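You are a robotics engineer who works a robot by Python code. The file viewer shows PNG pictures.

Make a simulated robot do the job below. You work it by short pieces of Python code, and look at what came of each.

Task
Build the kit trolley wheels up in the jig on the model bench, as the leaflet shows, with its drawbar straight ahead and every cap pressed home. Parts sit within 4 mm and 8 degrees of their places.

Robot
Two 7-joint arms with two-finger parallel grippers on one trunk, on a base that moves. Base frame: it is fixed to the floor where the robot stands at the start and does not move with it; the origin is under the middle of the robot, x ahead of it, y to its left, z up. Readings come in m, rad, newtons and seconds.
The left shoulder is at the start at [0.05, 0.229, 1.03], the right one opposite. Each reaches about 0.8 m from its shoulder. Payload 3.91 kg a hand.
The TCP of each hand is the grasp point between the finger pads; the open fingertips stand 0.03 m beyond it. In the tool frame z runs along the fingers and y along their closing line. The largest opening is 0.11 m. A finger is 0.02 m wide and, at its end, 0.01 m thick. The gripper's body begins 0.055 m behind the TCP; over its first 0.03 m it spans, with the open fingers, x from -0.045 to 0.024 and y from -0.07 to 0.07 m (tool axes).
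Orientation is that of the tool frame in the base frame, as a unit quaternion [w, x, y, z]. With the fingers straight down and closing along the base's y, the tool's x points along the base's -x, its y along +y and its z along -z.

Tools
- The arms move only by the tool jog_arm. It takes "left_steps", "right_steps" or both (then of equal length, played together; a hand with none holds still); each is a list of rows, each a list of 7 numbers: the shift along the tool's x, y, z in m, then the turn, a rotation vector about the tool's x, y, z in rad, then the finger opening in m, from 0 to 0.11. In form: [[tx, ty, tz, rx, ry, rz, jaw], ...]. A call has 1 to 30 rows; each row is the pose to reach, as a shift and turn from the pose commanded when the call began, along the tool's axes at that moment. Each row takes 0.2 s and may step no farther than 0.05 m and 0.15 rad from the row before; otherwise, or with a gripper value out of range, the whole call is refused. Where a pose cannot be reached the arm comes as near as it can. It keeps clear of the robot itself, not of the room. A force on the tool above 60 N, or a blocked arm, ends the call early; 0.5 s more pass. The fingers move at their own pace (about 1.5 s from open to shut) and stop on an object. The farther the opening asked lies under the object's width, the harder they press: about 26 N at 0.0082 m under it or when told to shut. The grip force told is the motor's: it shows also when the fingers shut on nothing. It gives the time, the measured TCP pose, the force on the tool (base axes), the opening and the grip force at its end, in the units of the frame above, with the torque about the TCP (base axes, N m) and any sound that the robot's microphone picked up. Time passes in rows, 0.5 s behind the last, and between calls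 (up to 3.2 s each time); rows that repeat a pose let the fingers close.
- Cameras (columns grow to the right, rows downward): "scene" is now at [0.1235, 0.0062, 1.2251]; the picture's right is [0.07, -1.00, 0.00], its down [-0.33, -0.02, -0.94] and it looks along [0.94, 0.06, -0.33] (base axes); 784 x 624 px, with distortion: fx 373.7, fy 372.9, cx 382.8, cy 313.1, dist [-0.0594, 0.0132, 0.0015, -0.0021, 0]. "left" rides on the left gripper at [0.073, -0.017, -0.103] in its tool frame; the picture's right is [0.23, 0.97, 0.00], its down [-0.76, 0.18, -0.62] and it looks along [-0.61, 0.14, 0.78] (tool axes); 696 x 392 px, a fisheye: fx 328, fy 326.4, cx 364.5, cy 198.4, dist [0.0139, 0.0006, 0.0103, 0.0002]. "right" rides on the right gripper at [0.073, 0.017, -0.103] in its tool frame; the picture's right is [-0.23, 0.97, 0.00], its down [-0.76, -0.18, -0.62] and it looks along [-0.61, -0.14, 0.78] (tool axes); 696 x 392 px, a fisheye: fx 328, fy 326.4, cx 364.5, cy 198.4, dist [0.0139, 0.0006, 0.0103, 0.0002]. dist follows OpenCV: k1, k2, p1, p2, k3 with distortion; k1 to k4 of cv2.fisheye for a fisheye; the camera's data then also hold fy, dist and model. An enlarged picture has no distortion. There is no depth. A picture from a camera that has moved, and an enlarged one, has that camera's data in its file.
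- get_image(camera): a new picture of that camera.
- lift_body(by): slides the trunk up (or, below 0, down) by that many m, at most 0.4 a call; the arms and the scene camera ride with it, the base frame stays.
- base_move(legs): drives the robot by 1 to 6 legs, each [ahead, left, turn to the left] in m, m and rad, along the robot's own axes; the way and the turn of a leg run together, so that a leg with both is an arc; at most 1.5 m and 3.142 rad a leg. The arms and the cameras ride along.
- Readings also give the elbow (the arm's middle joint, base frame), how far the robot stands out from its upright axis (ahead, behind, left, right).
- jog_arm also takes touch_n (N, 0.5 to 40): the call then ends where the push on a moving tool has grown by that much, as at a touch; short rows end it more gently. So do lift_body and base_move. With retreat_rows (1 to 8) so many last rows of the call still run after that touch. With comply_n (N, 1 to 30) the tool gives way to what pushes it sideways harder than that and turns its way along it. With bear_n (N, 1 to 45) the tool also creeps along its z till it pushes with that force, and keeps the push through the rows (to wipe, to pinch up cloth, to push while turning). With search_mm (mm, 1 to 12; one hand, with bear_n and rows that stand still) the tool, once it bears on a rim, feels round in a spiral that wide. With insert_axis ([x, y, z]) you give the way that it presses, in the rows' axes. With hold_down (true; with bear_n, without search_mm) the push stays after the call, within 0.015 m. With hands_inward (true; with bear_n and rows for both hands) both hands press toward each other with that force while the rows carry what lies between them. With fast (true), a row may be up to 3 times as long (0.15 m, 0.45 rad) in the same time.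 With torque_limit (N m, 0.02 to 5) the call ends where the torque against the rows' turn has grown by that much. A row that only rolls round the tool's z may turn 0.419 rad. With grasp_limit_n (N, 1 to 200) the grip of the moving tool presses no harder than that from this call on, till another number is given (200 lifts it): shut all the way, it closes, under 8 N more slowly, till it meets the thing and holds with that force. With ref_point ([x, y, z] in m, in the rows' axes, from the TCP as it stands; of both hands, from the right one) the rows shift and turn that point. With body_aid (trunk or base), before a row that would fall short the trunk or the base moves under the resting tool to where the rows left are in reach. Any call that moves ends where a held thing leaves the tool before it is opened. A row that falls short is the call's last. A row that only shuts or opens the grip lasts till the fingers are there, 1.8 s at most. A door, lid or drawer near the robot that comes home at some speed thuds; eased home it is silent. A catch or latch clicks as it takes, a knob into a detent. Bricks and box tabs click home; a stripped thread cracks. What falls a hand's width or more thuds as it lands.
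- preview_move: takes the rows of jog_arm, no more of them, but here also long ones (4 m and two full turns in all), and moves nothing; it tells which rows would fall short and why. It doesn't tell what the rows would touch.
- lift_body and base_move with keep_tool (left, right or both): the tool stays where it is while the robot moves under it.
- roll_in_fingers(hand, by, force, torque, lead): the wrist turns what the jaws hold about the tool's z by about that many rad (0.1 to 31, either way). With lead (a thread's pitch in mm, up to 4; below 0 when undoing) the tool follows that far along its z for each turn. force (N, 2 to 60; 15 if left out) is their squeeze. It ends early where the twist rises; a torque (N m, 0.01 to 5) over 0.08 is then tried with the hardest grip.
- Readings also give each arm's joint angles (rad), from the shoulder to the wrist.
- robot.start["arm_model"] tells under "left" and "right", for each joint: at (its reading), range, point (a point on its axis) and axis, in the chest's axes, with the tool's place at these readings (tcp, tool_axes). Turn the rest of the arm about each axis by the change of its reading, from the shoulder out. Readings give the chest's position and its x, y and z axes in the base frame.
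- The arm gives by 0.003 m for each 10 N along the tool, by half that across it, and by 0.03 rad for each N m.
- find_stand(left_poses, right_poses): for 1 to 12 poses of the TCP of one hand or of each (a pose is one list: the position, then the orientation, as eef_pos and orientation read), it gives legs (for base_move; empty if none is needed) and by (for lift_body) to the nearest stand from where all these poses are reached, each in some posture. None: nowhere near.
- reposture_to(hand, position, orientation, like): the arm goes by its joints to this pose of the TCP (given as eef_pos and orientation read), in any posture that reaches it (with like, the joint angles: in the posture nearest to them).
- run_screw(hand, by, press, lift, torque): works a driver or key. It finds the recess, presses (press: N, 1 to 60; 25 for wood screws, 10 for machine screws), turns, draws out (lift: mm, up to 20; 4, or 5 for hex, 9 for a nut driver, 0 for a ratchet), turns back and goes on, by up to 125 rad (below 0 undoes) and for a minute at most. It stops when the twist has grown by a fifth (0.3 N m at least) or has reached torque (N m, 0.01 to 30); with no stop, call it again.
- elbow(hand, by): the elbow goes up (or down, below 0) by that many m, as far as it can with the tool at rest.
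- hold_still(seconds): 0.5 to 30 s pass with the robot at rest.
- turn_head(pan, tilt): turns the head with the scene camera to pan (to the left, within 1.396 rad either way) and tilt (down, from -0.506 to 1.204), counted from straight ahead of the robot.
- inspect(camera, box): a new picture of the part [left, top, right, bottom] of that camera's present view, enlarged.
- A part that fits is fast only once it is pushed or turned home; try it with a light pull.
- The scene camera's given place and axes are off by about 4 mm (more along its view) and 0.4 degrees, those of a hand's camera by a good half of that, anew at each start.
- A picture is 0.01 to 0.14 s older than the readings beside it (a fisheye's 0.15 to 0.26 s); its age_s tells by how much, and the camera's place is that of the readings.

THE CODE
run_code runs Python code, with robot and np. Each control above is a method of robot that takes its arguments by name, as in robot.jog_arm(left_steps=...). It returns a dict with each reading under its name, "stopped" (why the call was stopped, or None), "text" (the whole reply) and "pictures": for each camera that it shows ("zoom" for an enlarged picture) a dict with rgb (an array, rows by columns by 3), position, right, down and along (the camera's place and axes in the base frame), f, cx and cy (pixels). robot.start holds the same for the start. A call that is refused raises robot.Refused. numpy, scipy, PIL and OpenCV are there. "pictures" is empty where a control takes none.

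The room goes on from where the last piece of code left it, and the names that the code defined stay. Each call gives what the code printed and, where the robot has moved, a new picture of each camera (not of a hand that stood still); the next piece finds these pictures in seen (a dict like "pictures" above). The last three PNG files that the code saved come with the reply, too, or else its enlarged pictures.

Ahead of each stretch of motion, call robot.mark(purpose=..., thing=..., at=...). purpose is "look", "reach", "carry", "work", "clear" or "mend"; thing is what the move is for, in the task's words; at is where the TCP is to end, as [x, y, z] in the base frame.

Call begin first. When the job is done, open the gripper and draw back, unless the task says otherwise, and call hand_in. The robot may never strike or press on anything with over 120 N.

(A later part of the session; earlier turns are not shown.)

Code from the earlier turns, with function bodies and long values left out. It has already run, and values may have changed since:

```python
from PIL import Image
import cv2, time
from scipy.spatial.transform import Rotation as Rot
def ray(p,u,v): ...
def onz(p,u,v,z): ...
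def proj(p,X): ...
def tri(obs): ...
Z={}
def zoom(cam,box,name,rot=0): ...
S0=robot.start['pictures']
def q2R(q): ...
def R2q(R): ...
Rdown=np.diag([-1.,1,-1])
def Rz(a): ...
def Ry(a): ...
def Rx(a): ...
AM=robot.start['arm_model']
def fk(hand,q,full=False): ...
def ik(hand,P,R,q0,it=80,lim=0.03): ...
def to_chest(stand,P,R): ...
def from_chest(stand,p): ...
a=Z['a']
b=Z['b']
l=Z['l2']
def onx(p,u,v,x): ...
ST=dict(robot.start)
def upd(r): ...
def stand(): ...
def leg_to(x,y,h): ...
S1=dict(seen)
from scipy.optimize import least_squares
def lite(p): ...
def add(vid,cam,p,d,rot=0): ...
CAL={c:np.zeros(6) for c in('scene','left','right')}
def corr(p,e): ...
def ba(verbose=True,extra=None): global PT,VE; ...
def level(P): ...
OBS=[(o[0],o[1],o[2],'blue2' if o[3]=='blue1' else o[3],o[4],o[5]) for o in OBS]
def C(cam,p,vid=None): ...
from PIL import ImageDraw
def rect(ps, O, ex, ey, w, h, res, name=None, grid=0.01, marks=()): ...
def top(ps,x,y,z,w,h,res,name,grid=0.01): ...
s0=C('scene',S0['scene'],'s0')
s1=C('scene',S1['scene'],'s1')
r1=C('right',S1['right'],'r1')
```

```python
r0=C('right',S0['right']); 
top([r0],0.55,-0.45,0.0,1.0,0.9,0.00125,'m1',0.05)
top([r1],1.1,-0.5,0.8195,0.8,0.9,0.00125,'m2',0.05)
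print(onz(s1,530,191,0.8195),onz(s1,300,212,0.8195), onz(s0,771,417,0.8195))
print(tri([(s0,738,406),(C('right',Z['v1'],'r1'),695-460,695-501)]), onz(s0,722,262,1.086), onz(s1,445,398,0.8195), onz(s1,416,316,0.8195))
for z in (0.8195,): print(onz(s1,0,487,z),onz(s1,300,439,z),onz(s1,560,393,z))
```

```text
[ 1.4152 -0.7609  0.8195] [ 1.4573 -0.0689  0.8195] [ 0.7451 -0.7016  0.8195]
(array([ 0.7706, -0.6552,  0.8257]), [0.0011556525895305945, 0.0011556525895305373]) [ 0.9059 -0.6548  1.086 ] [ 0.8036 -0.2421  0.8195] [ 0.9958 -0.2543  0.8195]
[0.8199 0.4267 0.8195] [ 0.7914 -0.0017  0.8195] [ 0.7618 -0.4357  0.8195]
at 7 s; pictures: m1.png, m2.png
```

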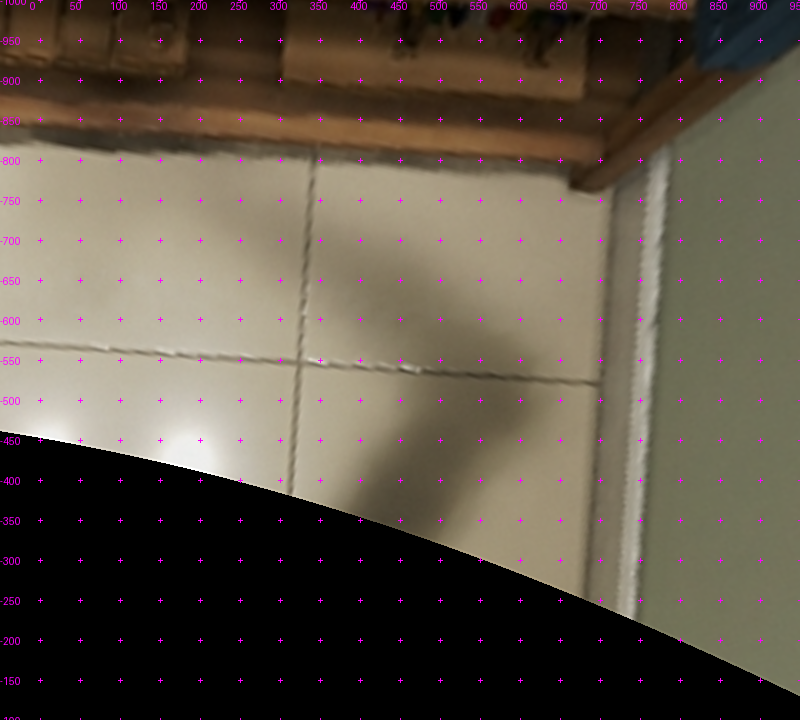

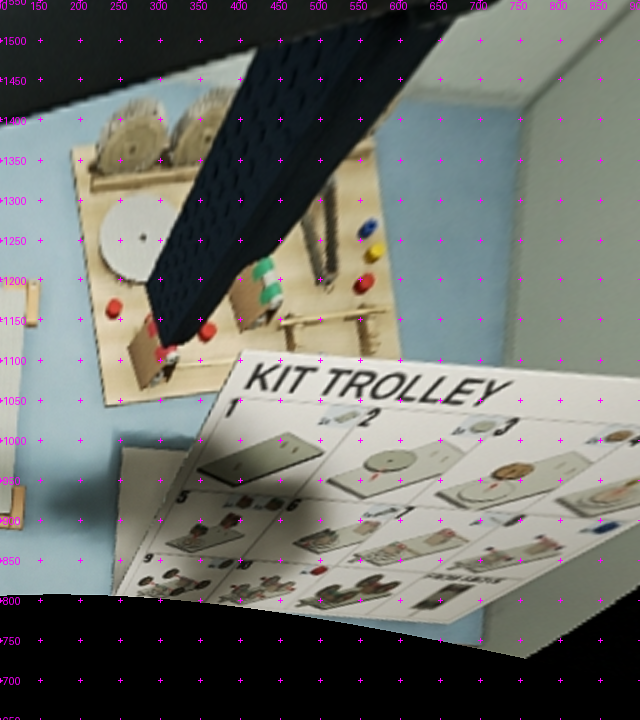

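```python
import warnings; warnings.filterwarnings('ignore')
JH=-0.0695; JO=np.array([0.9732,-0.0403,0.0]); RJ=Rz(JH)
def J(x,y,z): return JO+RJ@np.array([x,y,z])
def toJ(P): return (np.array(P)-JO)@RJ
RNG=np.array(AM['right']['range'])
def wrap(a): return (a+np.pi)%(2*np.pi)-np.pi
def ikall(hand,st,P,R,psis=np.radians(np.arange(-180,180,5.)),margin=0.02):
    s=1 if hand=='left' else -1
    Pc,Rc=to_chest(st,P,R); S=np.array([0.05,s*0.229,0]); W=Pc-0.19*Rc[:,2]-S; d=np.linalg.norm(W)
    a=np.hypot(.02,.31); b_=np.hypot(.02,.30); c=(d*d-a*a-b_*b_)/(2*a*b_)
    if c>1 or c<-1: return np.zeros((0,7)),np.zeros((0,3)),np.zeros(0),d
    q4=np.arccos(c)+np.arctan2(.02,.31)+np.arctan2(.02,.30)
    if q4>RNG[3,1]: return np.zeros((0,7)),np.zeros((0,3)),np.zeros(0),d
    e=np.array([.02,0,-.31]); w=e+Ry(-q4)@np.array([-.02,0,-.30])
    u=w/d; v=e-(e@u)*u; v/=np.linalg.norm(v); A=np.stack([u,v,np.cross(u,v)],1)
    U=W/d; V0=np.array([0,0,1.])-U[2]*U; V0/=np.linalg.norm(V0); H=np.cross(U,V0)*(-s)  # psi>0: elbow outward
    V=np.cos(psis)[:,None]*V0+np.sin(psis)[:,None]*H
    B=np.stack([np.tile(U,(len(psis),1)),V,np.cross(U,V)],2); Rs=B@A.T
    el=from_chest(st,Rs@e+S)
    e1=Rot.from_matrix(Rs).as_euler('YXZ'); Rw=np.transpose(Rs@Ry(-q4),(0,2,1))@Rc@Rdown.T; e2=Rot.from_matrix(Rw).as_euler('ZYZ')
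    Q=[];E=[];PS=[]
    for f1 in (0,1):
        a1=e1 if not f1 else np.stack([e1[:,0]+np.pi,np.pi-e1[:,1],e1[:,2]+np.pi],1)
        for f2 in (0,1):
            a2=e2 if not f2 else np.stack([e2[:,0]+np.pi,-e2[:,1],e2[:,2]+np.pi],1)
            q=wrap(np.stack([-a1[:,0],s*a1[:,1],s*a1[:,2],np.full(len(psis),q4),s*a2[:,0],-a2[:,1],s*a2[:,2]],1))
            ok=((q>RNG[:,0]+margin)&(q<RNG[:,1]-margin)).all(1)
            Q.append(q[ok]);E.append(el[ok]);PS.append(psis[ok])
    return np.vstack(Q),np.vstack(E),np.concatenate(PS),d
def psi_of(hand,st,P,R,E):
    s=1 if hand=='left' else -1
    S=from_chest(st,[0.05,s*0.229,0]); W=np.array(P)-0.19*R[:,2]-S; U=W/np.linalg.norm(W)
    V0=np.array([0,0,1.])-U[2]*U; V0/=np.linalg.norm(V0); H=np.cross(U,V0)*(-s); e=np.array(E)-S
    return np.degrees(np.arctan2(e@H,e@V0))
LO=np.array([0.8036,-0.240,0]); RL=Rz(-0.085); TRI=np.array([[-0.003,0.815],[0.148,1.090],[0.195,0.815]])
def d_leaf(X):
    L=(np.atleast_2d(X)-LO)@RL; p=L[:,[0,2]]; ds=[];ins=np.ones(len(p),bool)
    for i in range(3):
        A_,B_=TRI[i],TRI[(i+1)%3]; t=np.clip((p-A_)@(B_-A_)/((B_-A_)@(B_-A_)),0,1)
        ds.append(np.linalg.norm(p-A_-t[:,None]*(B_-A_),axis=1)); ins&=((B_-A_)[0]*(p-A_)[:,1]-(B_-A_)[1]*(p-A_)[:,0])<0
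    d2=np.min(ds,0)*np.where(ins,-1,1); dy=np.maximum(L[:,1]-0.004,-0.42-L[:,1])
    return np.where((d2>0)&(dy>0),np.hypot(d2,dy),np.maximum(d2,dy))
def d_room(X):
    L=toJ(np.atleast_2d(X)); return np.minimum(L[:,1]+0.685,0.475-L[:,0])
def boxpts(lo,hi,step=0.01):
    g=[np.linspace(a,b,max(2,int(np.ceil((b-a)/step))+1)) for a,b in zip(lo,hi)]
    X=np.array(np.meshgrid(*g)).reshape(3,-1).T
    return X[(np.isclose(X,lo)|np.isclose(X,hi)).any(1)]
BODY=boxpts([-.045,-.068,-.105],[.026,.068,-.055])
def hand_pts(hand,jaw,fingers=True):
    s=-1 if hand=='left' else 1
    X=[BODY];r=[np.zeros(len(BODY))]
    sp=np.array([[0,0,-.125,.047],[0,0,-.155,.047],[0,0,-.19,.062],[.080,s*.019,-.112,.028],[.05,s*.012,-.13,.015]])
    X.append(sp[:,:3]);r.append(sp[:,3])
    if fingers:
        for sg in(1,-1):
            for lo,hi in(([-.01,jaw/2,0],[.01,jaw/2+.0105,.03]),([-.011,jaw/2,-.045],[.011,jaw/2+.016,0]),([-.012,jaw/2,-.07],[.012,jaw/2+.021,-.045])):
                f=boxpts(lo,hi,0.004)*[1,sg,1]; X.append(f); r.append(np.zeros(len(f)))
    return np.vstack(X),np.concatenate(r)
def hand_clear(hand,P,R,jaw=0.05):
    X,r=hand_pts(hand,jaw); X=X@R.T+P
    return float(min((d_leaf(X)-r).min(),(d_room(X)-r).min()))
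def arm_clear(hand,st,P,R,E):
    s=1 if hand=='left' else -1
    S=from_chest(st,[0.05,s*0.229,0]); W=np.array(P)-0.19*R[:,2]; t=np.linspace(0,1,21)[:,None]
    X=np.vstack([S+t*(E-S),E+t*(W-E)]); r=np.r_[np.full(21,0.062),np.linspace(0.06,0.052,21)]
    return float(min((d_leaf(X)-r).min(),(d_room(X)-r).min()))
def check(hand,st,P,R,name='',jaw=0.05,show=(0,30,60,90,120)):
    Q,E,PS,d=ikall(hand,st,P,R); out='%-10s d=%.3f hand %.3f |'%(name,d,hand_clear(hand,P,R,jaw))
    for ps in show:
        i=np.where(np.abs(np.degrees(PS)-ps)<1)[0]
        out+=' %d:'%ps+('%.3f(%d)'%(arm_clear(hand,st,P,R,E[i[0]]),len(i)) if len(i) else '--')
    print(out)
def cur(h): return np.array(ST[h+'_eef_pos']),q2R(ST[h+'_orientation'])
for h in('left','right'):
    P,R=cur(h);Q,E,PS,d=ikall(h,stand(),P,R,margin=-0.02); i=np.abs(Q-ST[h+'_joint angles']).sum(1).argmin(); print(Q[i],E[i],np.degrees(PS[i]),psi_of(h,stand(),P,R,ST[h+'_elbow']))
def Rt(yaw,pitch=0,side=0): return Rz(yaw)@Ry(-pitch)@Rx(side)@Rdown
for st in [(0.462,-0.30,1.2,1.21),(0.462,-0.30,1.2,1.25),(0.462,-0.28,1.0,1.22)]:
    print(st)
    for n,P,R in [('disc',[1.233,-.268,.865],Rt(-0.4)),('tt',[1.252,-.371,.865],Rt(0.13)),('yel',[1.22,-.549,.86],Rt(0.14,0)),('red',[1.093,-.279,.905],Rt(0.3)),('grn',[1.16,-.40,.895],Rt(0.3)),('bar',[1.28,-.485,.86],Rt(0.14,0.2)),('pin',[.973,-.04,.865],Rt(-.07)),('pegs',[1.132,-.052,.91],Rt(-.07)),('pegs90',[1.132,-.052,.91],Rt(1.5))]:
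        check('right',st,np.array(P),R,n)
```

```text
[ 2.3096  0.5056 -1.7534  1.0845  2.0749 -2.0266  0.6403] [0.5406 0.3792 1.3966] 80.0 78.10266617996606
[ 2.0161  0.6229 -1.3366  1.6092 -1.1497  2.0265 -2.0134] [ 0.7855 -0.3364  1.3277] 95.0 94.3675307553653
(0.462, -0.3, 1.2, 1.21)
disc       d=0.565 hand 0.135 | 0:-- 30:-- 60:0.039(2) 90:-0.010(2) 120:-0.062(2)
tt         d=0.581 hand 0.112 | 0:-- 30:0.059(1) 60:0.030(2) 90:-0.012(2) 120:-0.054(1)
yel        d=0.590 hand 0.123 | 0:0.054(1) 30:-- 60:0.017(2) 90:-0.023(4) 120:-0.058(4)
red        d=0.420 hand 0.021 | 0:-- 30:0.078(2) 60:0.064(2) 90:-0.001(4) 120:-0.071(4)
grn        d=0.487 hand 0.095 | 0:0.117(2) 30:0.105(1) 60:0.065(2) 90:-0.009(2) 120:-0.065(4)
bar        d=0.593 hand 0.091 | 0:-- 30:-- 60:0.015(1) 90:-0.020(2) 120:-0.055(2)
pin        d=0.436 hand 0.141 | 0:-- 30:0.098(2) 60:0.044(2) 90:-0.017(2) 120:-0.078(2)
pegs       d=0.534 hand 0.184 | 0:-- 30:0.111(2) 60:0.072(2) 90:0.011(2) 120:-0.058(2)
pegs90     d=0.534 hand 0.158 | 0:-- 30:0.111(2) 60:0.072(2) 90:0.011(2) 120:-0.058(2)
(0.462, -0.3, 1.2, 1.25)
disc       d=0.578 hand 0.135 | 0:-- 30:-- 60:0.054(2) 90:0.009(2) 120:-0.039(2)
tt         d=0.593 hand 0.112 | 0:-- 30:0.066(1) 60:0.042(1) 90:0.008(1) 120:-0.028(1)
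yel        d=0.602 hand 0.123 | 0:0.053(1) 30:0.044(2) 60:0.024(2) 90:-0.003(4) 120:-0.029(4)
red        d=0.432 hand 0.021 | 0:-- 30:0.082(4) 60:0.070(2) 90:0.013(4) 120:-0.062(4)
grn        d=0.499 hand 0.095 | 0:0.123(2) 30:0.112(1) 60:0.075(2) 90:0.007(4) 120:-0.057(2)
bar        d=0.606 hand 0.091 | 0:0.042(1) 30:0.036(2) 60:0.021(2) 90:0.001(2) 120:-0.019(4)
pin        d=0.452 hand 0.141 | 0:-- 30:-- 60:0.053(2) 90:-0.012(2) 120:-0.072(2)
pegs       d=0.544 hand 0.184 | 0:-- 30:-- 60:0.085(2) 90:0.031(2) 120:-0.038(2)
pegs90     d=0.544 hand 0.158 | 0:-- 30:-- 60:0.085(2) 90:0.031(2) 120:-0.038(2)
(0.462, -0.28, 1.0, 1.22)
disc       d=0.583 hand 0.135 | 0:-- 30:-- 60:0.034(2) 90:-0.007(2) 120:-0.049(2)
tt         d=0.594 hand 0.112 | 0:-- 30:-- 60:0.025(1) 90:-0.008(2) 120:-0.042(1)
yel        d=0.595 hand 0.123 | 0:-- 30:0.043(2) 60:0.017(2) 90:-0.018(1) 120:-0.052(2)
red        d=0.438 hand 0.021 | 0:-- 30:0.078(2) 60:0.065(2) 90:0.004(2) 120:-0.067(2)
grn        d=0.498 hand 0.095 | 0:0.115(2) 30:0.104(1) 60:0.067(2) 90:-0.004(2) 120:-0.061(4)
bar        d=0.601 hand 0.091 | 0:-- 30:0.031(2) 60:0.011(1) 90:-0.015(1) 120:-0.041(1)
pin        d=0.464 hand 0.141 | 0:-- 30:-- 60:0.039(2) 90:-0.024(2) 120:-0.078(2)
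pegs       d=0.560 hand 0.184 | 0:-- 30:-- 60:0.064(2) 90:0.013(2) 120:-0.047(2)
pegs90     d=0.560 hand 0.158 | 0:-- 30:-- 60:0.064(2) 90:0.013(2) 120:-0.047(2)
at 7 s; pictures: none, as the robot has not moved
```

```python
def ranges(hand,st,P,R,name=''):
    Q,E,PS,d=ikall(hand,st,np.array(P),R,psis=np.radians(np.arange(-90,125,5.))); out='%-8s d=%.3f'%(name,d)
    if len(Q):
        br=(Q[:,1]>np.pi/2)*2+(Q[:,5]<0)
        for b_ in range(4):
            m=br==b_
            if m.any():
                cl=np.array([arm_clear(hand,st,np.array(P),R,e) for e in E[m]]); ps=np.degrees(PS[m]); i=cl.argmax()
                runs=np.split(np.sort(ps),np.where(np.diff(np.sort(ps))>6)[0]+1)
                out+='\n      b%d %s best %.3f at %d q=%s'%(b_,[(round(r_[0]),round(r_[-1])) for r_ in runs],cl[i],round(ps[i]),np.round(Q[m][i],2))
    print(out)
for st in [(0.462,-0.30,1.2,1.24),(0.462,-0.30,1.45,1.24)]:
    print(st)
    for n,P,R in [('disc',[1.233,-.268,.865],Rt(-0.4)),('tt',[1.252,-.371,.865],Rt(0.13)),('yel',[1.22,-.549,.86],Rt(0.14,0)),('red',[1.093,-.279,.905],Rt(0.3)),('bar',[1.28,-.485,.86],Rt(0.14,0.2)),('pin',[.973,-.04,.865],Rt(-.07)),('pegs90',[1.132,-.052,.91],Rt(1.5))]:
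        ranges('right',st,P,R,n)
```

```text
(0.462, -0.3, 1.2, 1.24)
disc     d=0.574
      b0 [(-45, -40), (40, 120)] best 0.073 at 40 q=[ 1.54  1.33 -2.45  0.83 -0.85  0.94 -2.28]
      b1 [(-90, -40), (40, 120)] best 0.073 at 40 q=[ 1.54  1.33 -2.45  0.83  2.29 -0.94  0.86]
tt       d=0.589
      b0 [(-90, -45), (75, 95)] best 0.054 at -45 q=[1.42 1.03 2.54 0.67 0.9  1.02 2.67]
      b1 [(-90, -45), (30, 120)] best 0.065 at 30 q=[ 1.36  1.42 -2.44  0.67  2.53 -0.96  0.01]
yel      d=0.599
      b0 [(-90, -90), (-15, 120)] best 0.055 at 0 q=[-0.22  1.51 -1.35  0.54  0.    0.97  2.62]
      b1 [(-90, -90), (20, 120)] best 0.051 at 20 q=[-0.95  1.44 -0.29  0.54  2.74 -0.99 -0.41]
      b2 [(0, 10), (85, 120)] best 0.055 at 0 q=[2.92 1.63 1.79 0.54 0.   0.97 2.62]
      b3 [(85, 120)] best -0.003 at 85 q=[ 2.38  1.98 -2.51  0.54  1.56 -1.24 -0.24]
red      d=0.429
      b0 [(-90, -5), (10, 30), (85, 120)] best 0.082 at 15 q=[ 2.62  1.02  2.44  1.72 -0.65  0.42 -2.78]
      b1 [(-90, -10), (10, 30), (85, 120)] best 0.082 at 15 q=[ 2.62  1.02  2.44  1.72  2.49 -0.42  0.36]
      b2 [(-25, -5), (10, 120)] best 0.082 at 15 q=[-0.52  2.12 -0.7   1.72 -0.65  0.42 -2.78]
      b3 [(-25, -10), (10, 120)] best 0.082 at 15 q=[-0.52  2.12 -0.7   1.72  2.49 -0.42  0.36]
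bar      d=0.602
      b0 [(-90, -75), (0, 120)] best 0.046 at 0 q=[ 0.8   1.44 -2.38  0.48  0.11  0.82  2.66]
      b1 [(-90, -75), (20, 120)] best 0.043 at 20 q=[ 0.16  1.46 -1.4   0.48  2.84 -0.83 -0.37]
      b2 [(35, 35), (110, 120)] best 0.037 at 35 q=[ 2.87  1.71  2.42  0.48 -0.61  0.86  2.85]
      b3 [(35, 35), (110, 120)] best 0.037 at 35 q=[ 2.87  1.71  2.42  0.48  2.53 -0.86 -0.29]
pin      d=0.447
      b0 [(55, 120)] best 0.060 at 55 q=[ 1.73  1.01 -2.43  1.63 -1.51  0.84 -1.31]
      b1 [(-70, -40), (55, 120)] best 0.156 at -65 q=[ 1.56 -0.32  2.17  1.63 -1.51 -0.97 -0.06]
pegs90   d=0.541
      b0 [(-90, -35), (50, 120)] best 0.150 at -40 q=[1.74 0.28 2.42 1.1  0.9  0.91 1.77]
      b1 [(-90, -35), (50, 120)] best 0.150 at -40 q=[ 1.74  0.28  2.42  1.1  -2.24 -0.91 -1.37]
(0.462, -0.3, 1.45, 1.24)
disc     d=0.569
      b0 [(-25, -25), (-5, 15), (65, 120)] best 0.098 at 0 q=[ 2.21  1.4   2.51  0.88  0.    0.79 -2.72]
      b1 [(-90, -25), (15, 15), (65, 120)] best 0.095 at 15 q=[ 2.82  1.48  2.14  0.88  2.8  -0.81  0.57]
      b2 [(-5, 50), (70, 120)] best 0.098 at 0 q=[-0.93  1.74 -0.63  0.88  0.    0.79 -2.72]
      b3 [(15, 50), (70, 120)] best 0.095 at 15 q=[-0.32  1.66 -1.    0.88  2.8  -0.81  0.57]
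tt       d=0.594
      b0 [(-90, -85), (-10, -5)] best 0.067 at -5 q=[-0.81  1.54 -0.84  0.61  0.1   0.95  2.81]
      b1 [(-90, -85), (55, 120)] best 0.040 at 55 q=[-1.12  1.25  0.48  0.61  2.07 -1.09 -0.01]
      b2 [(-5, -5)] best 0.067 at -5 q=[2.33 1.6  2.3  0.61 0.1  0.95 2.81]
      b3 [(70, 120)] best 0.024 at 70 q=[ 2.13  1.96 -2.52  0.61  1.81 -1.16  0.02]
yel      d=0.620
red      d=0.423
      b0 [(-90, 0), (100, 120)] best 0.081 at 0 q=[2.93 1.05 1.81 1.74 0.   0.33 2.84]
      b1 [(-90, -10), (100, 120)] best 0.080 at -10 q=[ 2.68  1.02  1.91  1.74 -2.67 -0.36 -0.69]
      b2 [(-40, 0), (15, 120)] best 0.081 at 0 q=[-0.21  2.09 -1.33  1.74  0.    0.33  2.84]
      b3 [(-40, -10), (10, 120)] best 0.081 at 10 q=[ 0.06  2.06 -1.45  1.74  2.67 -0.36  0.09]
bar      d=0.618
pin      d=0.410
      b0 [(-90, -35), (65, 120)] best 0.158 at -90 q=[ 1.27 -0.19  1.89  1.8   1.95  1.29  2.95]
      b1 [(-90, -35), (65, 120)] best 0.158 at -90 q=[ 1.27 -0.19  1.89  1.8  -1.19 -1.29 -0.2 ]
      b2 [(-5, 60)] best 0.150 at -5 q=[-1.06  2.54 -0.39  1.8   0.41  0.2  -2.73]
      b3 [(-5, -5), (5, 60)] best 0.150 at -5 q=[-1.06  2.54 -0.39  1.8  -2.73 -0.2   0.41]
pegs90   d=0.511
      b0 [(-90, -15), (70, 120)] best 0.177 at -50 q=[1.74 0.49 2.22 1.29 1.16 0.93 1.5 ]
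      b1 [(-90, -15), (70, 120)] best 0.177 at -50 q=[ 1.74  0.49  2.22  1.29 -1.98 -0.93 -1.64]
      b2 [(-15, 65)] best 0.170 at -15 q=[-1.1   2.39 -0.6   1.29  0.41  0.67  1.86]
      b3 [(-15, -15), (15, 65)] best 0.170 at -15 q=[-1.1   2.39 -0.6   1.29 -2.73 -0.67 -1.28]
at 7 s; pictures: none, as the robot has not moved
```

```python
robot.mark(purpose='reach',thing='large disc',at=[0.79,0.0,1.317])
r=upd(robot.lift_body(by=0.04))
r=upd(robot.base_move(legs=[leg_to(0.458,-0.30,1.1)]))
print(r['stopped'])
r=upd(robot.turn_head(pan=-1.0,tilt=0.8))
print(r['text'])
```

```text
None
time_s: 11.8
left_eef_pos: [0.4788, 0.2242, 1.3875]
left_orientation: [0.0, -0.527, 0.85, 0.0]
left_force: [0.0, 0.0, -0.6]
left_ft_torque: [0.0, 0.02, 0.03]
left_width: 0.1099
left_grasp_force: 0.0
left_joint angles: [2.332, 0.506, -1.785, 1.086, 2.096, -2.019, 0.63]
left_elbow: [0.2509, 0.0885, 1.4368]
right_eef_pos: [0.7893, -0.0048, 1.3165]
right_orientation: [0.0, -0.526, 0.85, 0.0]
right_force: [1.3, 0.1, 0.7]
right_ft_torque: [-0.01, -0.01, -0.01]
right_width: 0.1099
right_grasp_force: 0.0
right_joint angles: [2.032, 0.62, -1.353, 1.607, -1.138, 2.018, -2.011]
right_elbow: [0.9418, -0.2263, 1.3682]
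trunk travel left (down, up): [-0.468, 0.035]
robot x, y, heading: [0.4635, -0.3026, 1.107]
stands out: [0.529, 0.295, 0.43, 0.461]
chest position: [0.4622, -0.3049, 1.2473]
chest axes: [[0.4455, 0.8953, 0.0], [-0.8953, 0.4455, 0.0], [0.0, 0.0, 1.0]]
head pan, tilt: [-0.998, 0.799]
at 12 s; pictures: scene, right, left
```

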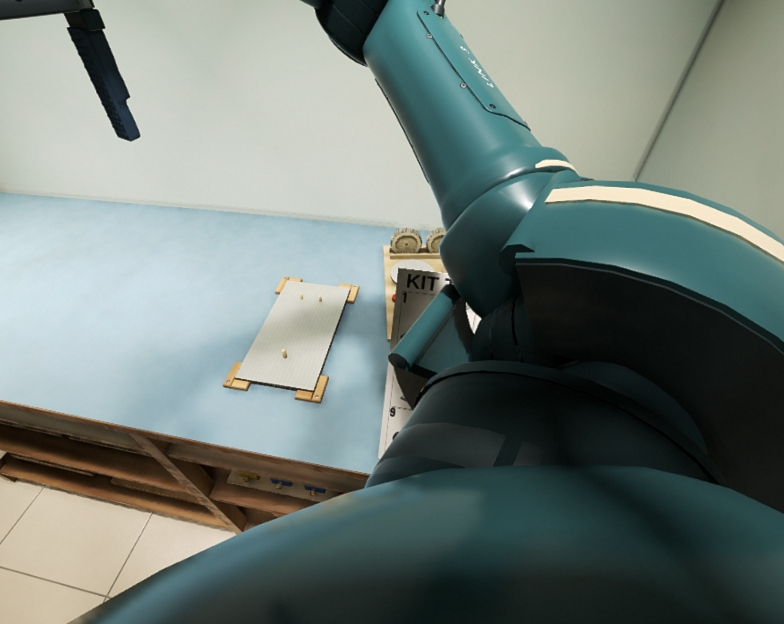

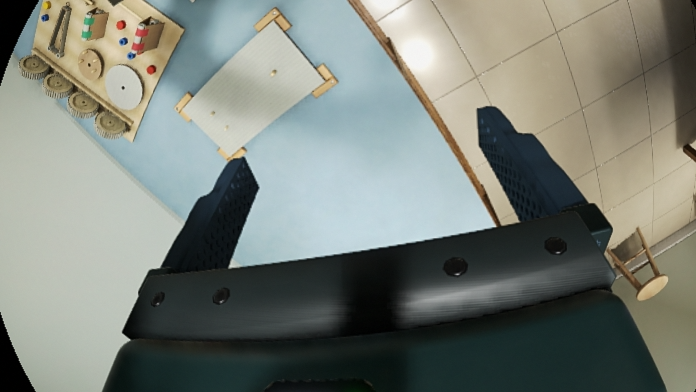

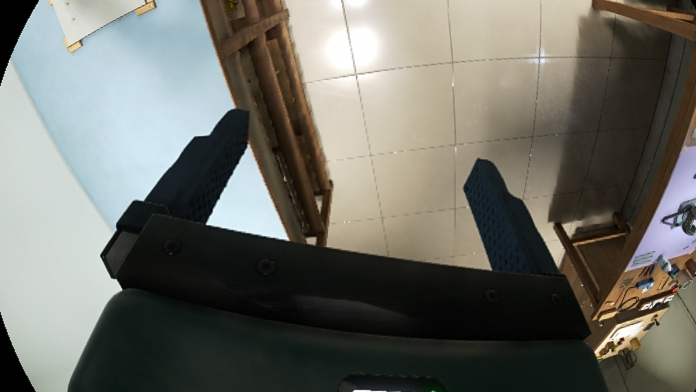

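```python
S2=dict(seen); RD2=dict(ST)
zoom('right',[70,10,190,145],'t2r',180)
zoom('right',[170,0,345,165],'j2r')
zoom('scene',[215,270,370,405],'j2s')
```

```text
at 12 s; pictures: t2r.png, j2r.png, j2s.png
```

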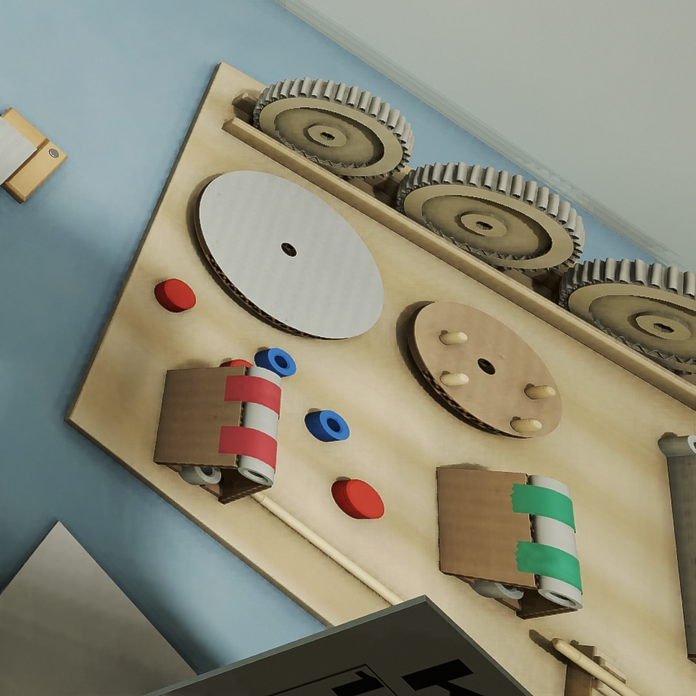

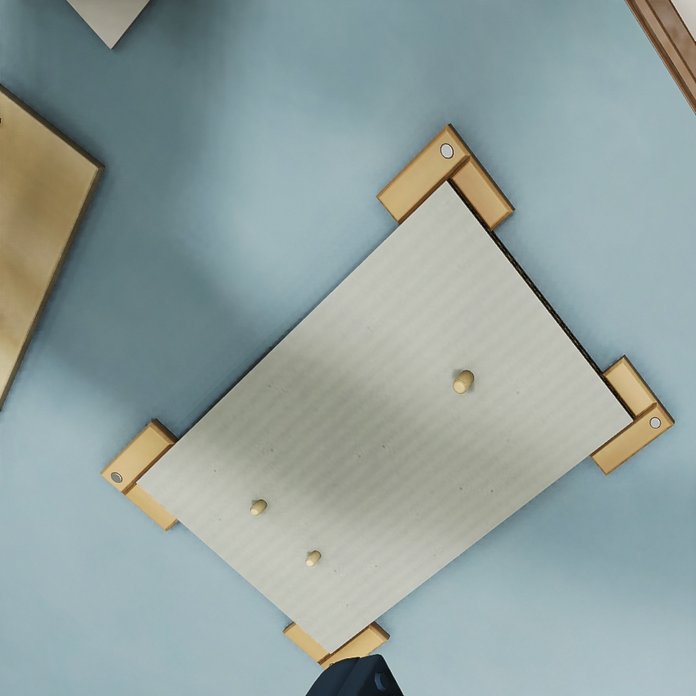

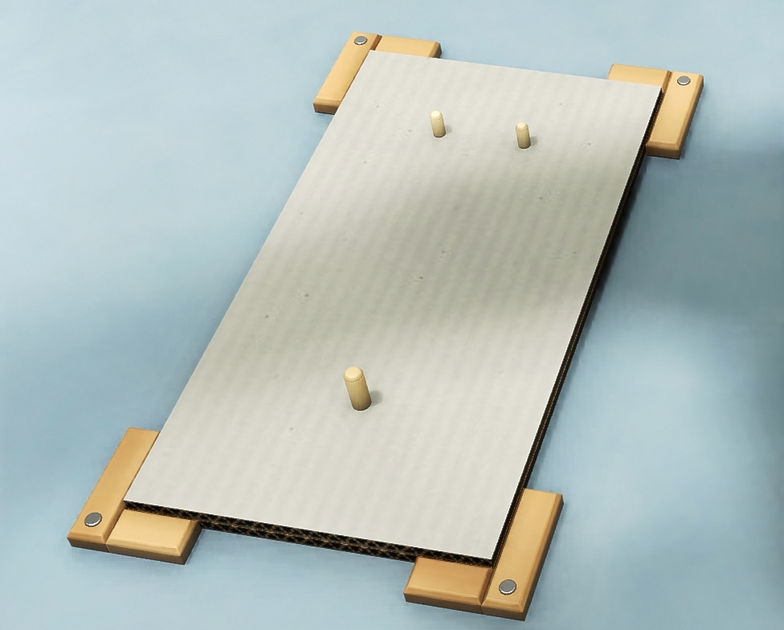

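```python
add('r2','right',Z['t2r'],dict(disc=(288.5,249.5),tt=(486.5,366),w1=(328,136.5),w2=(484.5,225),w3=(663,327),cap1=(177,296),blue1=(281,362),blue2=(334,426),cap3=(361,499),trBL=(221,63),trFL=(70,417),sBR=(53,153.5),lfTL=(425,596),redN=(256,478.5),grnN=(560,601)),180)
add('l1','left',Z['u3'],dict(blue1=(301,516)),180)
add('r2','right',Z['j2r'],dict(sFR=(447,151),sFL=(655.5,423),sBR=(117,477),pFR=(448,181),pFL=(633.5,420.5),pBR=(137,482.5),pBL=(331,653.5),pin=(459.5,387),pegR=(254.5,510.5),pegL=(310.5,561.5),d2=(461,488),d3=(491.5,490.5),d1=(519.5,423)))
add('s2','scene',Z['j2s'],dict(sFL=(93,519),sFR=(507,586),sBL=(360.5,40),sBR=(683.5,80),pFL=(124.5,500.5),pFR=(491.5,559),pBL=(371,50.5),pBR=(660.5,86.5),pin=(353,372.5),pegL=(435.5,114),pegR=(521.5,125.5),d1=(291.5,428.5),d2=(306.5,295),d3=(267,316)))
ba(extra=level)
def jpath_check(hand,st,q0,q1,n=20,jaw=0.11):
    out=[]
    for t in np.linspace(0,1,n):
        q=np.array(q0)*(1-t)+np.array(q1)*t; P,R,pts,_=fk(hand,q,True)
        Pw=from_chest(st,P);Rw=Rz(st[2])@R;E=from_chest(st,pts[3])
        out.append(np.r_[Pw,hand_clear(hand,Pw,Rw,jaw),arm_clear(hand,st,Pw,Rw,E),np.degrees(np.arccos(-Rw[2,2]))])
    return np.array(out)
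st=stand()
for n,P,R in [('disc hov',[1.233,-.268,.94],Rt(np.pi-0.43)),('disc',[1.233,-.268,.869],Rt(np.pi-0.43)),('tt',[1.252,-.371,.869],Rt(np.pi+.13)),('pin',[.973,-.04,.865],Rt(np.pi-.07))]:
    Q,E,PS,d=ikall('right',st,np.array(P),R,psis=np.radians(np.arange(20,100,10.)))
    print(n,d)
    for q,e,ps in zip(Q,E,PS):
        if q[5]>0: print('  ',round(np.degrees(ps)),np.round(q,2),e,round(arm_clear('right',st,np.array(P),R,e),3))
```

```text
{'scene': array([-0.0011, -0.0002,  0.0061,  0.0023,  0.0052, -0.0001]), 'left': array([ 0.0003, -0.0012, -0.0009, -0.0015, -0.0025, -0.0006]), 'right': array([ 0.0016, -0.0007, -0.0005,  0.0021, -0.0002, -0.0004])}
{'l0': array([ 0.    , -0.0005, -0.0004,  0.0003, -0.0005,  0.0002]), 'l1': array([ 0.    ,  0.0002,  0.0001, -0.0007, -0.0001, -0.0003]), 'r1': array([ 0.0006,  0.001 , -0.    ,  0.0011,  0.0003,  0.0006]), 'r2': array([-0.0002, -0.0012, -0.0001, -0.0005, -0.0004, -0.0007]), 's0': array([ 0.0003, -0.0001,  0.0002, -0.0001,  0.0003,  0.0001]), 's1': array([-0.0003,  0.0001, -0.0001,  0.0002,  0.0002, -0.0002]), 's2': array([-0.0001,  0.    ,  0.0001,  0.0001, -0.0001,  0.0001])}
res r1 w2 [3.0791 1.0082]
res r2 d1 [ -0.8256 -30.0088]
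blue1 [ 1.1603 -0.2911  0.8434]
blue2 [ 1.1501 -0.3247  0.8416]
blue4 [ 1.2466 -0.5389  0.8449]
cap1 [ 1.1517 -0.2346  0.8414]
cap3 [ 1.1229 -0.3471  0.8421]
cap4 [ 1.1813 -0.536   0.8432]
d1 [ 0.9564 -0.015   0.8332]
d2 [1.0267 0.0009 0.8332]
d3 [1.0132 0.0142 0.8331]
disc [ 1.2315 -0.2672  0.8462]
grnN [ 1.1319 -0.4082  0.8748]
lfTL [ 0.9486 -0.2471  1.0855]
pBL [1.1881 0.0198 0.8331]
pBR [ 1.1778 -0.129   0.8331]
pFL [0.9157 0.0388 0.8331]
pFR [ 0.9052 -0.1096  0.8331]
pegL [ 1.1323 -0.0302  0.8458]
pegR [ 1.1294 -0.0719  0.8456]
pin [ 0.9722 -0.0397  0.8529]
redN [ 1.0619 -0.2869  0.8858]
sBL [1.1983 0.0284 0.8305]
sBR [ 1.1863 -0.1386  0.8305]
sFL [0.9076 0.0488 0.8305]
sFR [ 0.8957 -0.1182  0.8305]
trBL [ 1.3542 -0.1853  0.8299]
trFL [ 1.0407 -0.2276  0.8278]
tt [ 1.2509 -0.3699  0.8459]
w1 [ 1.3114 -0.2463  0.869 ]
w2 [ 1.3233 -0.3322  0.869 ]
w3 [ 1.3345 -0.4179  0.8695]
w4 [ 1.3468 -0.5049  0.8692]
yel [ 1.2193 -0.5495  0.8425]
disc hov 0.5624930903234917
   60 [ 1.7   1.33 -2.25  0.94 -1.19  1.15  1.05] [ 0.9968 -0.4133  1.246 ] 0.094
   70 [ 1.38  1.37 -1.79  0.94 -1.35  1.23  1.07] [ 0.9944 -0.4227  1.2275] 0.079
   80 [ 1.    1.36 -1.26  0.94 -1.51  1.3   1.09] [ 0.9911 -0.4287  1.2078] 0.062
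   90 [ 0.71  1.32 -0.82  0.94 -1.67  1.38  1.08] [ 0.9871 -0.4312  1.1875] 0.044
   20 [-1.11  2.09 -0.05  0.94 -0.43  0.92  0.8 ] [ 0.9971 -0.3497  1.2975] 0.134
   30 [-1.12  2.02  0.11  0.94 -0.64  0.96  0.88] [ 0.9984 -0.3686  1.2889] 0.128
disc 0.5814602967199668
   40 [ 1.47  1.17 -2.4   0.76 -0.84  0.96  0.9 ] [ 1.     -0.3692  1.2198] 0.073
   50 [ 1.34  1.21 -2.11  0.76 -1.02  1.01  0.95] [ 0.9982 -0.3813  1.2088] 0.063
   60 [ 1.17  1.24 -1.78  0.76 -1.2   1.07  0.98] [ 0.9955 -0.3913  1.1961] 0.052
   70 [ 0.97  1.24 -1.44  0.76 -1.37  1.14  1.  ] [ 0.9919 -0.399   1.182 ] 0.039
   80 [ 0.79  1.22 -1.1   0.76 -1.54  1.2   1.01] [ 0.9876 -0.404   1.1669] 0.025
   90 [ 0.65  1.18 -0.81  0.76 -1.7   1.27  1.  ] [ 0.9826 -0.4063  1.1515] 0.011
tt 0.5921617832868712
   30 [ 1.39  1.28 -2.48  0.63 -0.61  0.97  0.04] [ 0.9964 -0.4041  1.2138] 0.067
   40 [ 1.25  1.31 -2.17  0.63 -0.8   1.01  0.09] [ 0.9938 -0.4149  1.2066] 0.061
   50 [ 1.05  1.33 -1.82  0.63 -0.99  1.05  0.13] [ 0.9906 -0.4242  1.1978] 0.053
   60 [ 0.82  1.34 -1.43  0.63 -1.17  1.1   0.16] [ 0.987  -0.4317  1.1875] 0.044
   70 [ 0.61  1.32 -1.06  0.63 -1.34  1.15  0.18] [ 0.9831 -0.4372  1.1761] 0.033
   80 [ 0.45  1.29 -0.74  0.63 -1.51  1.21  0.19] [ 0.979  -0.4406  1.164 ] 0.021
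   90 [ 0.35  1.24 -0.47  0.63 -1.68  1.26  0.19] [ 0.9748 -0.4416  1.1515] 0.009
pin 0.4682882191383304
   50 [ 1.71  0.81 -2.47  1.53 -1.39  0.79  1.78] [ 0.9829 -0.2563  1.2636] 0.066
   60 [ 1.59  0.89 -2.24  1.53 -1.52  0.91  1.8 ] [ 0.9901 -0.2779  1.238 ] 0.048
   70 [ 1.42  0.95 -1.98  1.53 -1.65  1.03  1.79] [ 0.9925 -0.2971  1.2097] 0.028
   80 [ 1.22  0.98 -1.69  1.53 -1.76  1.16  1.78] [ 0.9901 -0.3131  1.1796] 0.007
   90 [ 1.    0.98 -1.38  1.53 -1.88  1.27  1.74] [ 0.9831 -0.3256  1.1485] -0.015
at 12 s; pictures: none, as the robot has not moved
```

```python
OBS=[o for o in OBS if not(o[0]=='r2' and o[3]=='d1')]
ba(extra=level,verbose=False)
def posture(hand,st,P,R,psi,near):
    Q,E,PS,d=ikall(hand,st,np.array(P),R,psis=np.radians([psi]))
    if not len(Q): return None
    return Q[np.abs(Q-near).sum(1).argmin()]
Pd=np.array([PT['disc'][0],PT['disc'][1],0.935]); Rd=Rt(np.pi-0.43)
q1=posture('right',st,Pd,Rd,60,[1.7,1.33,-2.25,0.94,-1.19,1.15,1.05]); print(q1)
print(jpath_check('right',st,ST['right_joint angles'],q1))
```

```text
[ 1.6642  1.3309 -2.2249  0.9376 -1.1947  1.1404  1.0531]
[[ 0.7918 -0.0032  1.3158  0.3039  0.1915     nan]
 [ 0.8111  0.0062  1.301   0.2891  0.1853  2.8885]
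 [ 0.8318  0.0141  1.285   0.2764  0.179   5.5073]
 [ 0.8538  0.0204  1.2679  0.2649  0.1726  7.8443]
 [ 0.877   0.0248  1.2496  0.2527  0.1663  9.8833]
 [ 0.9013  0.0269  1.2303  0.2428  0.16   11.6093]
 [ 0.9265  0.0266  1.2098  0.2352  0.1538 13.0091]
 [ 0.9525  0.0235  1.1885  0.2299  0.1477 14.0714]
 [ 0.979   0.0176  1.1663  0.2262  0.1419 14.7876]
 [ 1.0057  0.0085  1.1435  0.2155  0.1361 15.1511]
 [ 1.0325 -0.0038  1.1203  0.2075  0.1305 15.1586]
 [ 1.0591 -0.0195  1.0968  0.2025  0.1251 14.8094]
 [ 1.0852 -0.0387  1.0734  0.2005  0.1201 14.1058]
 [ 1.1105 -0.0614  1.0503  0.2001  0.1153 13.0531]
 [ 1.1347 -0.0877  1.0278  0.1954  0.1108 11.659 ]
 [ 1.1577 -0.1173  1.0062  0.1648  0.1065  9.9339]
 [ 1.179  -0.1503  0.9858  0.1403  0.1024  7.8904]
 [ 1.1986 -0.1865  0.9669  0.1223  0.0987  5.5428]
 [ 1.2161 -0.2255  0.9499  0.1107  0.0953  2.9072]
 [ 1.2315 -0.2673  0.935   0.1054  0.0923     nan]]
at 12 s; pictures: none, as the robot has not moved
```

```python
CMD={}; LOG=[]
def report(r,h='right'):
    P,R=cur(h); st=stand(); E=np.array(ST[h+'_elbow'])
    s='%s stop=%s P=%s w=%.4f g=%.1f F=%s T=%s q=%s psi=%.0f armclr=%.3f'%(h,r.get('stopped'),P,ST[h+'_width'],ST[h+'_grasp_force'],ST[h+'_force'],ST[h+'_ft_torque'],np.round(ST[h+'_joint angles'],2),psi_of(h,st,P,R,E),arm_clear(h,st,P,R,E))
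    if h in CMD: s+=' dP=%s dR=%s'%(np.round((P-CMD[h][0])*1000,1),np.round(Rot.from_matrix(R@CMD[h][1].T).as_rotvec(),3))
    print(s)
    extra=[l_ for l_ in r['text'].split('\n') if not any(l_.startswith(k) for k in('time_s','left_','right_','trunk travel','robot x','stands out','chest','head pan'))]
    if extra: print('   ',' | '.join(extra))
def repost(h,P,R,q):
    r=upd(robot.reposture_to(hand=h,position=[float(x) for x in P],orientation=R2q(R),like=[float(x) for x in q]))
    CMD[h]=(np.array(P,float),R); report(r,h); return r
robot.mark(purpose='reach',thing='large disc',at=[1.2315,-0.2673,0.869])
r=repost('right',Pd,Rd,q1)
```

```text
right stop=None P=[ 1.2297 -0.2674  0.935 ] w=0.1099 g=0.1 F=[-0.7, 0.8, 0.2] T=[0.03, 0.02, 0.01] q=[ 1.57  1.33 -2.11  0.92 -1.22  1.15  1.05] psi=63 armclr=0.091 dP=[-1.8 -0.2  0. ] dR=[ 0.002  0.002 -0.006]
at 16 s; pictures: scene, right
```

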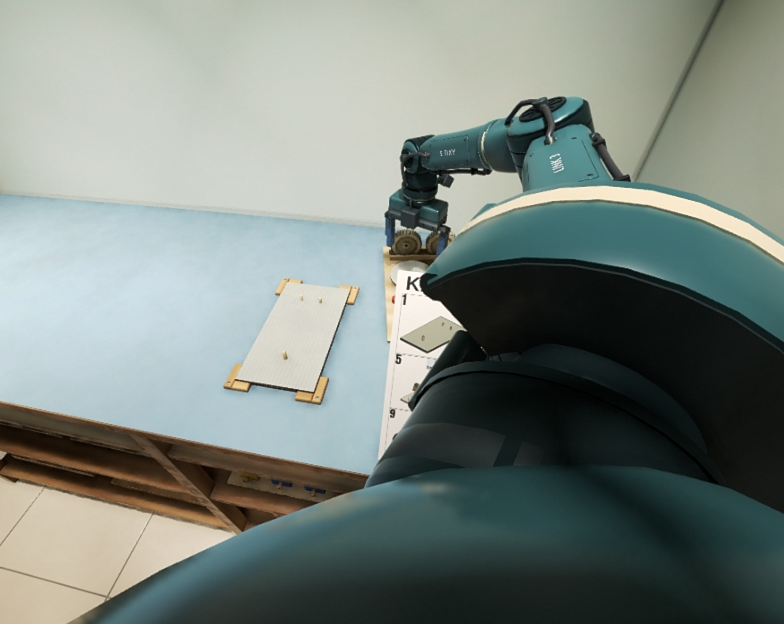

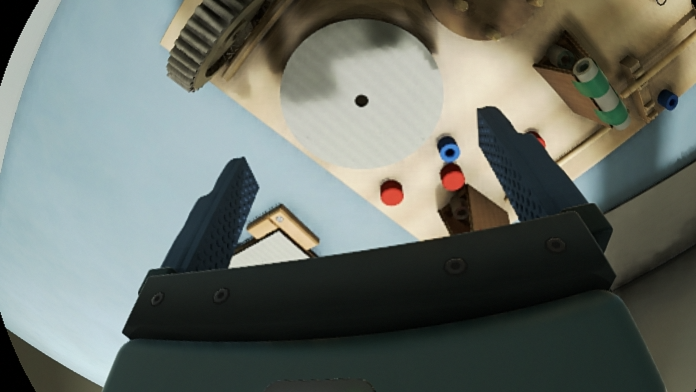

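```python
S3=dict(seen); RD3=dict(ST)
NOM={}
for h,s in(('left',-1),('right',1)):
    al=np.array([-0.6071,-s*0.1408,0.7820]); ri=np.array([-s*0.2265,0.974,0]); al/=np.linalg.norm(al); ri-=(ri@al)*al; ri/=np.linalg.norm(ri)
    NOM[h]=(np.array([0.0729,s*0.0173,-0.1025]),ri,np.cross(al,ri),al)
def intool(p,h,e=None):
    q=dict(p); q['position'],q['right'],q['down'],q['along']=NOM[h]
    return corr(q,CAL[h] if e is None else e)
def place(p,P,R):
    q=dict(p); q['position']=P+R@p['position']
    for k in('right','down','along'): q[k]=R@p[k]
    return q
def draw(p,lines,name,rot=0,col=(255,0,255),scale=1,pts=()):
    im=Image.fromarray(p['rgb'])
    if scale!=1: im=im.resize((im.width*scale,im.height*scale),Image.BICUBIC)
    d=ImageDraw.Draw(im)
    for L in lines:
        uv=(proj(p,np.array(L))+0.5)*scale-0.5
        d.line([tuple(x) for x in uv],fill=col,width=1)
    for X in pts:
        u,v=(proj(p,np.array(X))[0]+0.5)*scale-0.5; d.line([u-5,v,u+5,v],fill=col); d.line([u,v-5,u,v+5],fill=col)
    if rot: im=im.rotate(rot,expand=True)
    im.save(name+'.png')
def circ(c,ax,r,n=48):
    ax=np.array(ax,float);ax/=np.linalg.norm(ax); a=np.cross(ax,[1,0,0] if abs(ax[0])<0.8 else [0,1,0]);a/=np.linalg.norm(a);b_=np.cross(ax,a)
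    t=np.linspace(0,2*np.pi,n+1)[:,None]; return np.array(c)+r*(np.cos(t)*a+np.sin(t)*b_)
def fing(w): return [[[x,s*w/2,z] for x,z in((-.01,-.03),(-.01,.03),(.01,.03),(.01,-.03))] for s in(1,-1)]+[[[.01,s*w/2,.03],[.01,s*(w/2+.01),.03],[.01,s*(w/2+.01),0]] for s in (1,-1)]
p=zoom('right',[190,140,290,240],'fa'); draw(intool(p,'right'),fing(0.11),'fa')
p=zoom('right',[455,95,555,195],'fb'); draw(intool(p,'right'),fing(0.11),'fb')
p=zoom('right',[265,5,475,215],'d3')
P,R=cur('right');pp=S3['right'];print(R.T@(pp['position']-P),R.T@pp['right'],R.T@pp['along'])
P,R=CMD['right'];print(R.T@(pp['position']-P),R.T@pp['right'],R.T@pp['along'])
R=q2R(RD2['right_orientation']);pp=S2['right'];print(R.T@(pp['position']-RD2['right_eef_pos']),R.T@pp['right'],R.T@pp['along'])
```

```text
[ 0.0754  0.0161 -0.1021] [-0.224   0.9746 -0.0005] [-0.6089 -0.1396  0.781 ]
[ 0.074   0.0177 -0.1019] [-0.2294  0.9733  0.0004] [-0.6099 -0.1442  0.7793]
[ 0.0706  0.0171 -0.1013] [-0.2261  0.9741  0.0001] [-0.6066 -0.1408  0.7825]
at 16 s; pictures: fa.png, fb.png, d3.png
```

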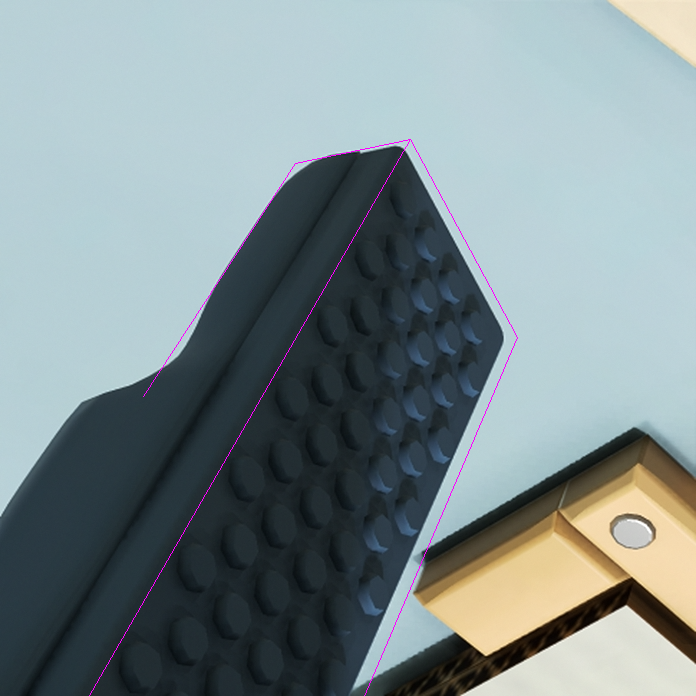

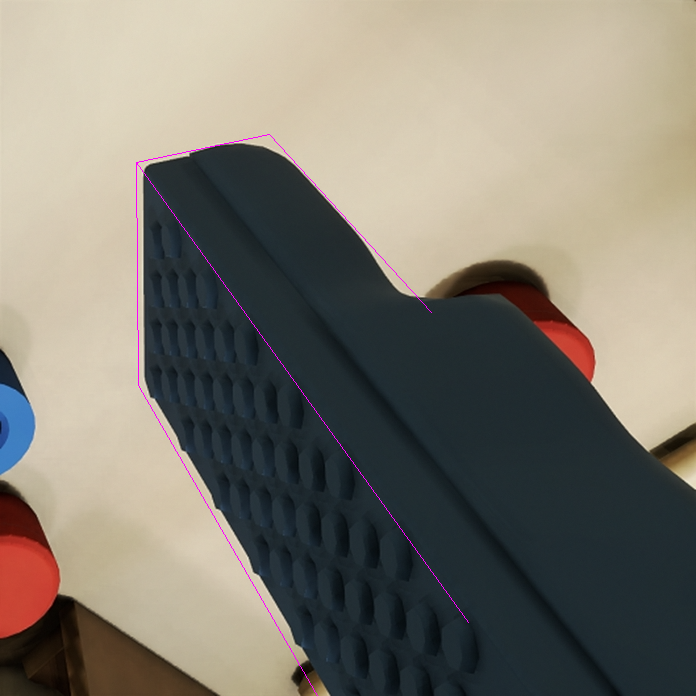

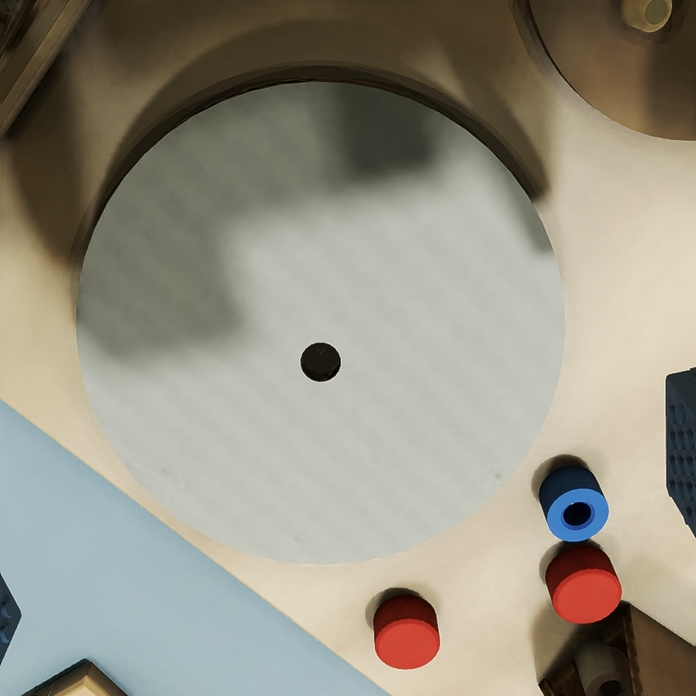

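```python
def est(h,pic=None,rd=None):
    # best guess of the tool pose from the TCP reading, the camera's reading and the command
    rd=rd or ST; P=np.array(rd[h+'_eef_pos']); R=q2R(rd[h+'_orientation'])
    if pic is not None:
        B=np.stack([pic['right'],pic['down'],pic['along']],1); Bn=np.stack(NOM[h][1:],1)
        R2=Rot.from_matrix(B@Bn.T); R=Rot.concatenate([R2,Rot.from_matrix(R)]).mean().as_matrix()
        P=(P+np.array(pic['position'])-R@NOM[h][0])/2
    return P,R
def W(p,h): 
    return place(intool(p,h),*est(h,p))
add('r3','right',Z['d3'],dict(disc=(320.5,362),blue1=(577.5,515),cap1=(407.5,644)))
add('r3','right',Z['fa'],dict(sBR=(632,530.5),pBR=(627,605)))
pw=W(Z['d3'],'right'); print(est('right',Z['d3'])[0], onz(pw,320.5,362,0.846))
E_=np.array([onz(pw,u,v,0.846) for u,v in [(77,330),(565,320),(320,81),(320,564),(150,160),(485,498)]]); print(E_, np.linalg.norm(E_[:,:2]-onz(pw,320.5,362,0.846)[:2],axis=1))
print([np.linalg.norm(onz(pw,u,v,0.846)-onz(pw,320.5,362,0.846)) for u,v in [(300.5,362),(340.5,362),(320.5,342),(320.5,381.5)]])
p=zoom('right',[420,0,560,70],'tt3'); p=zoom('right',[520,15,690,150],'g3'); p=zoom('right',[155,0,285,105],'w3')
```

```text
[ 1.231  -0.2674  0.9348] [ 1.2313 -0.268   0.846 ]
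[[ 1.2677 -0.2324  0.846 ]
 [ 1.2074 -0.3132  0.846 ]
 [ 1.2716 -0.2996  0.846 ]
 [ 1.1912 -0.2362  0.846 ]
 [ 1.2811 -0.2669  0.846 ]
 [ 1.182  -0.2781  0.846 ]] [0.0509 0.0511 0.0512 0.0511 0.0498 0.0503]
[np.float64(0.004237159893558709), np.float64(0.004236998881441553), np.float64(0.004295207279022018), np.float64(0.004303925323060236)]
at 16 s; pictures: tt3.png, g3.png, w3.png
```

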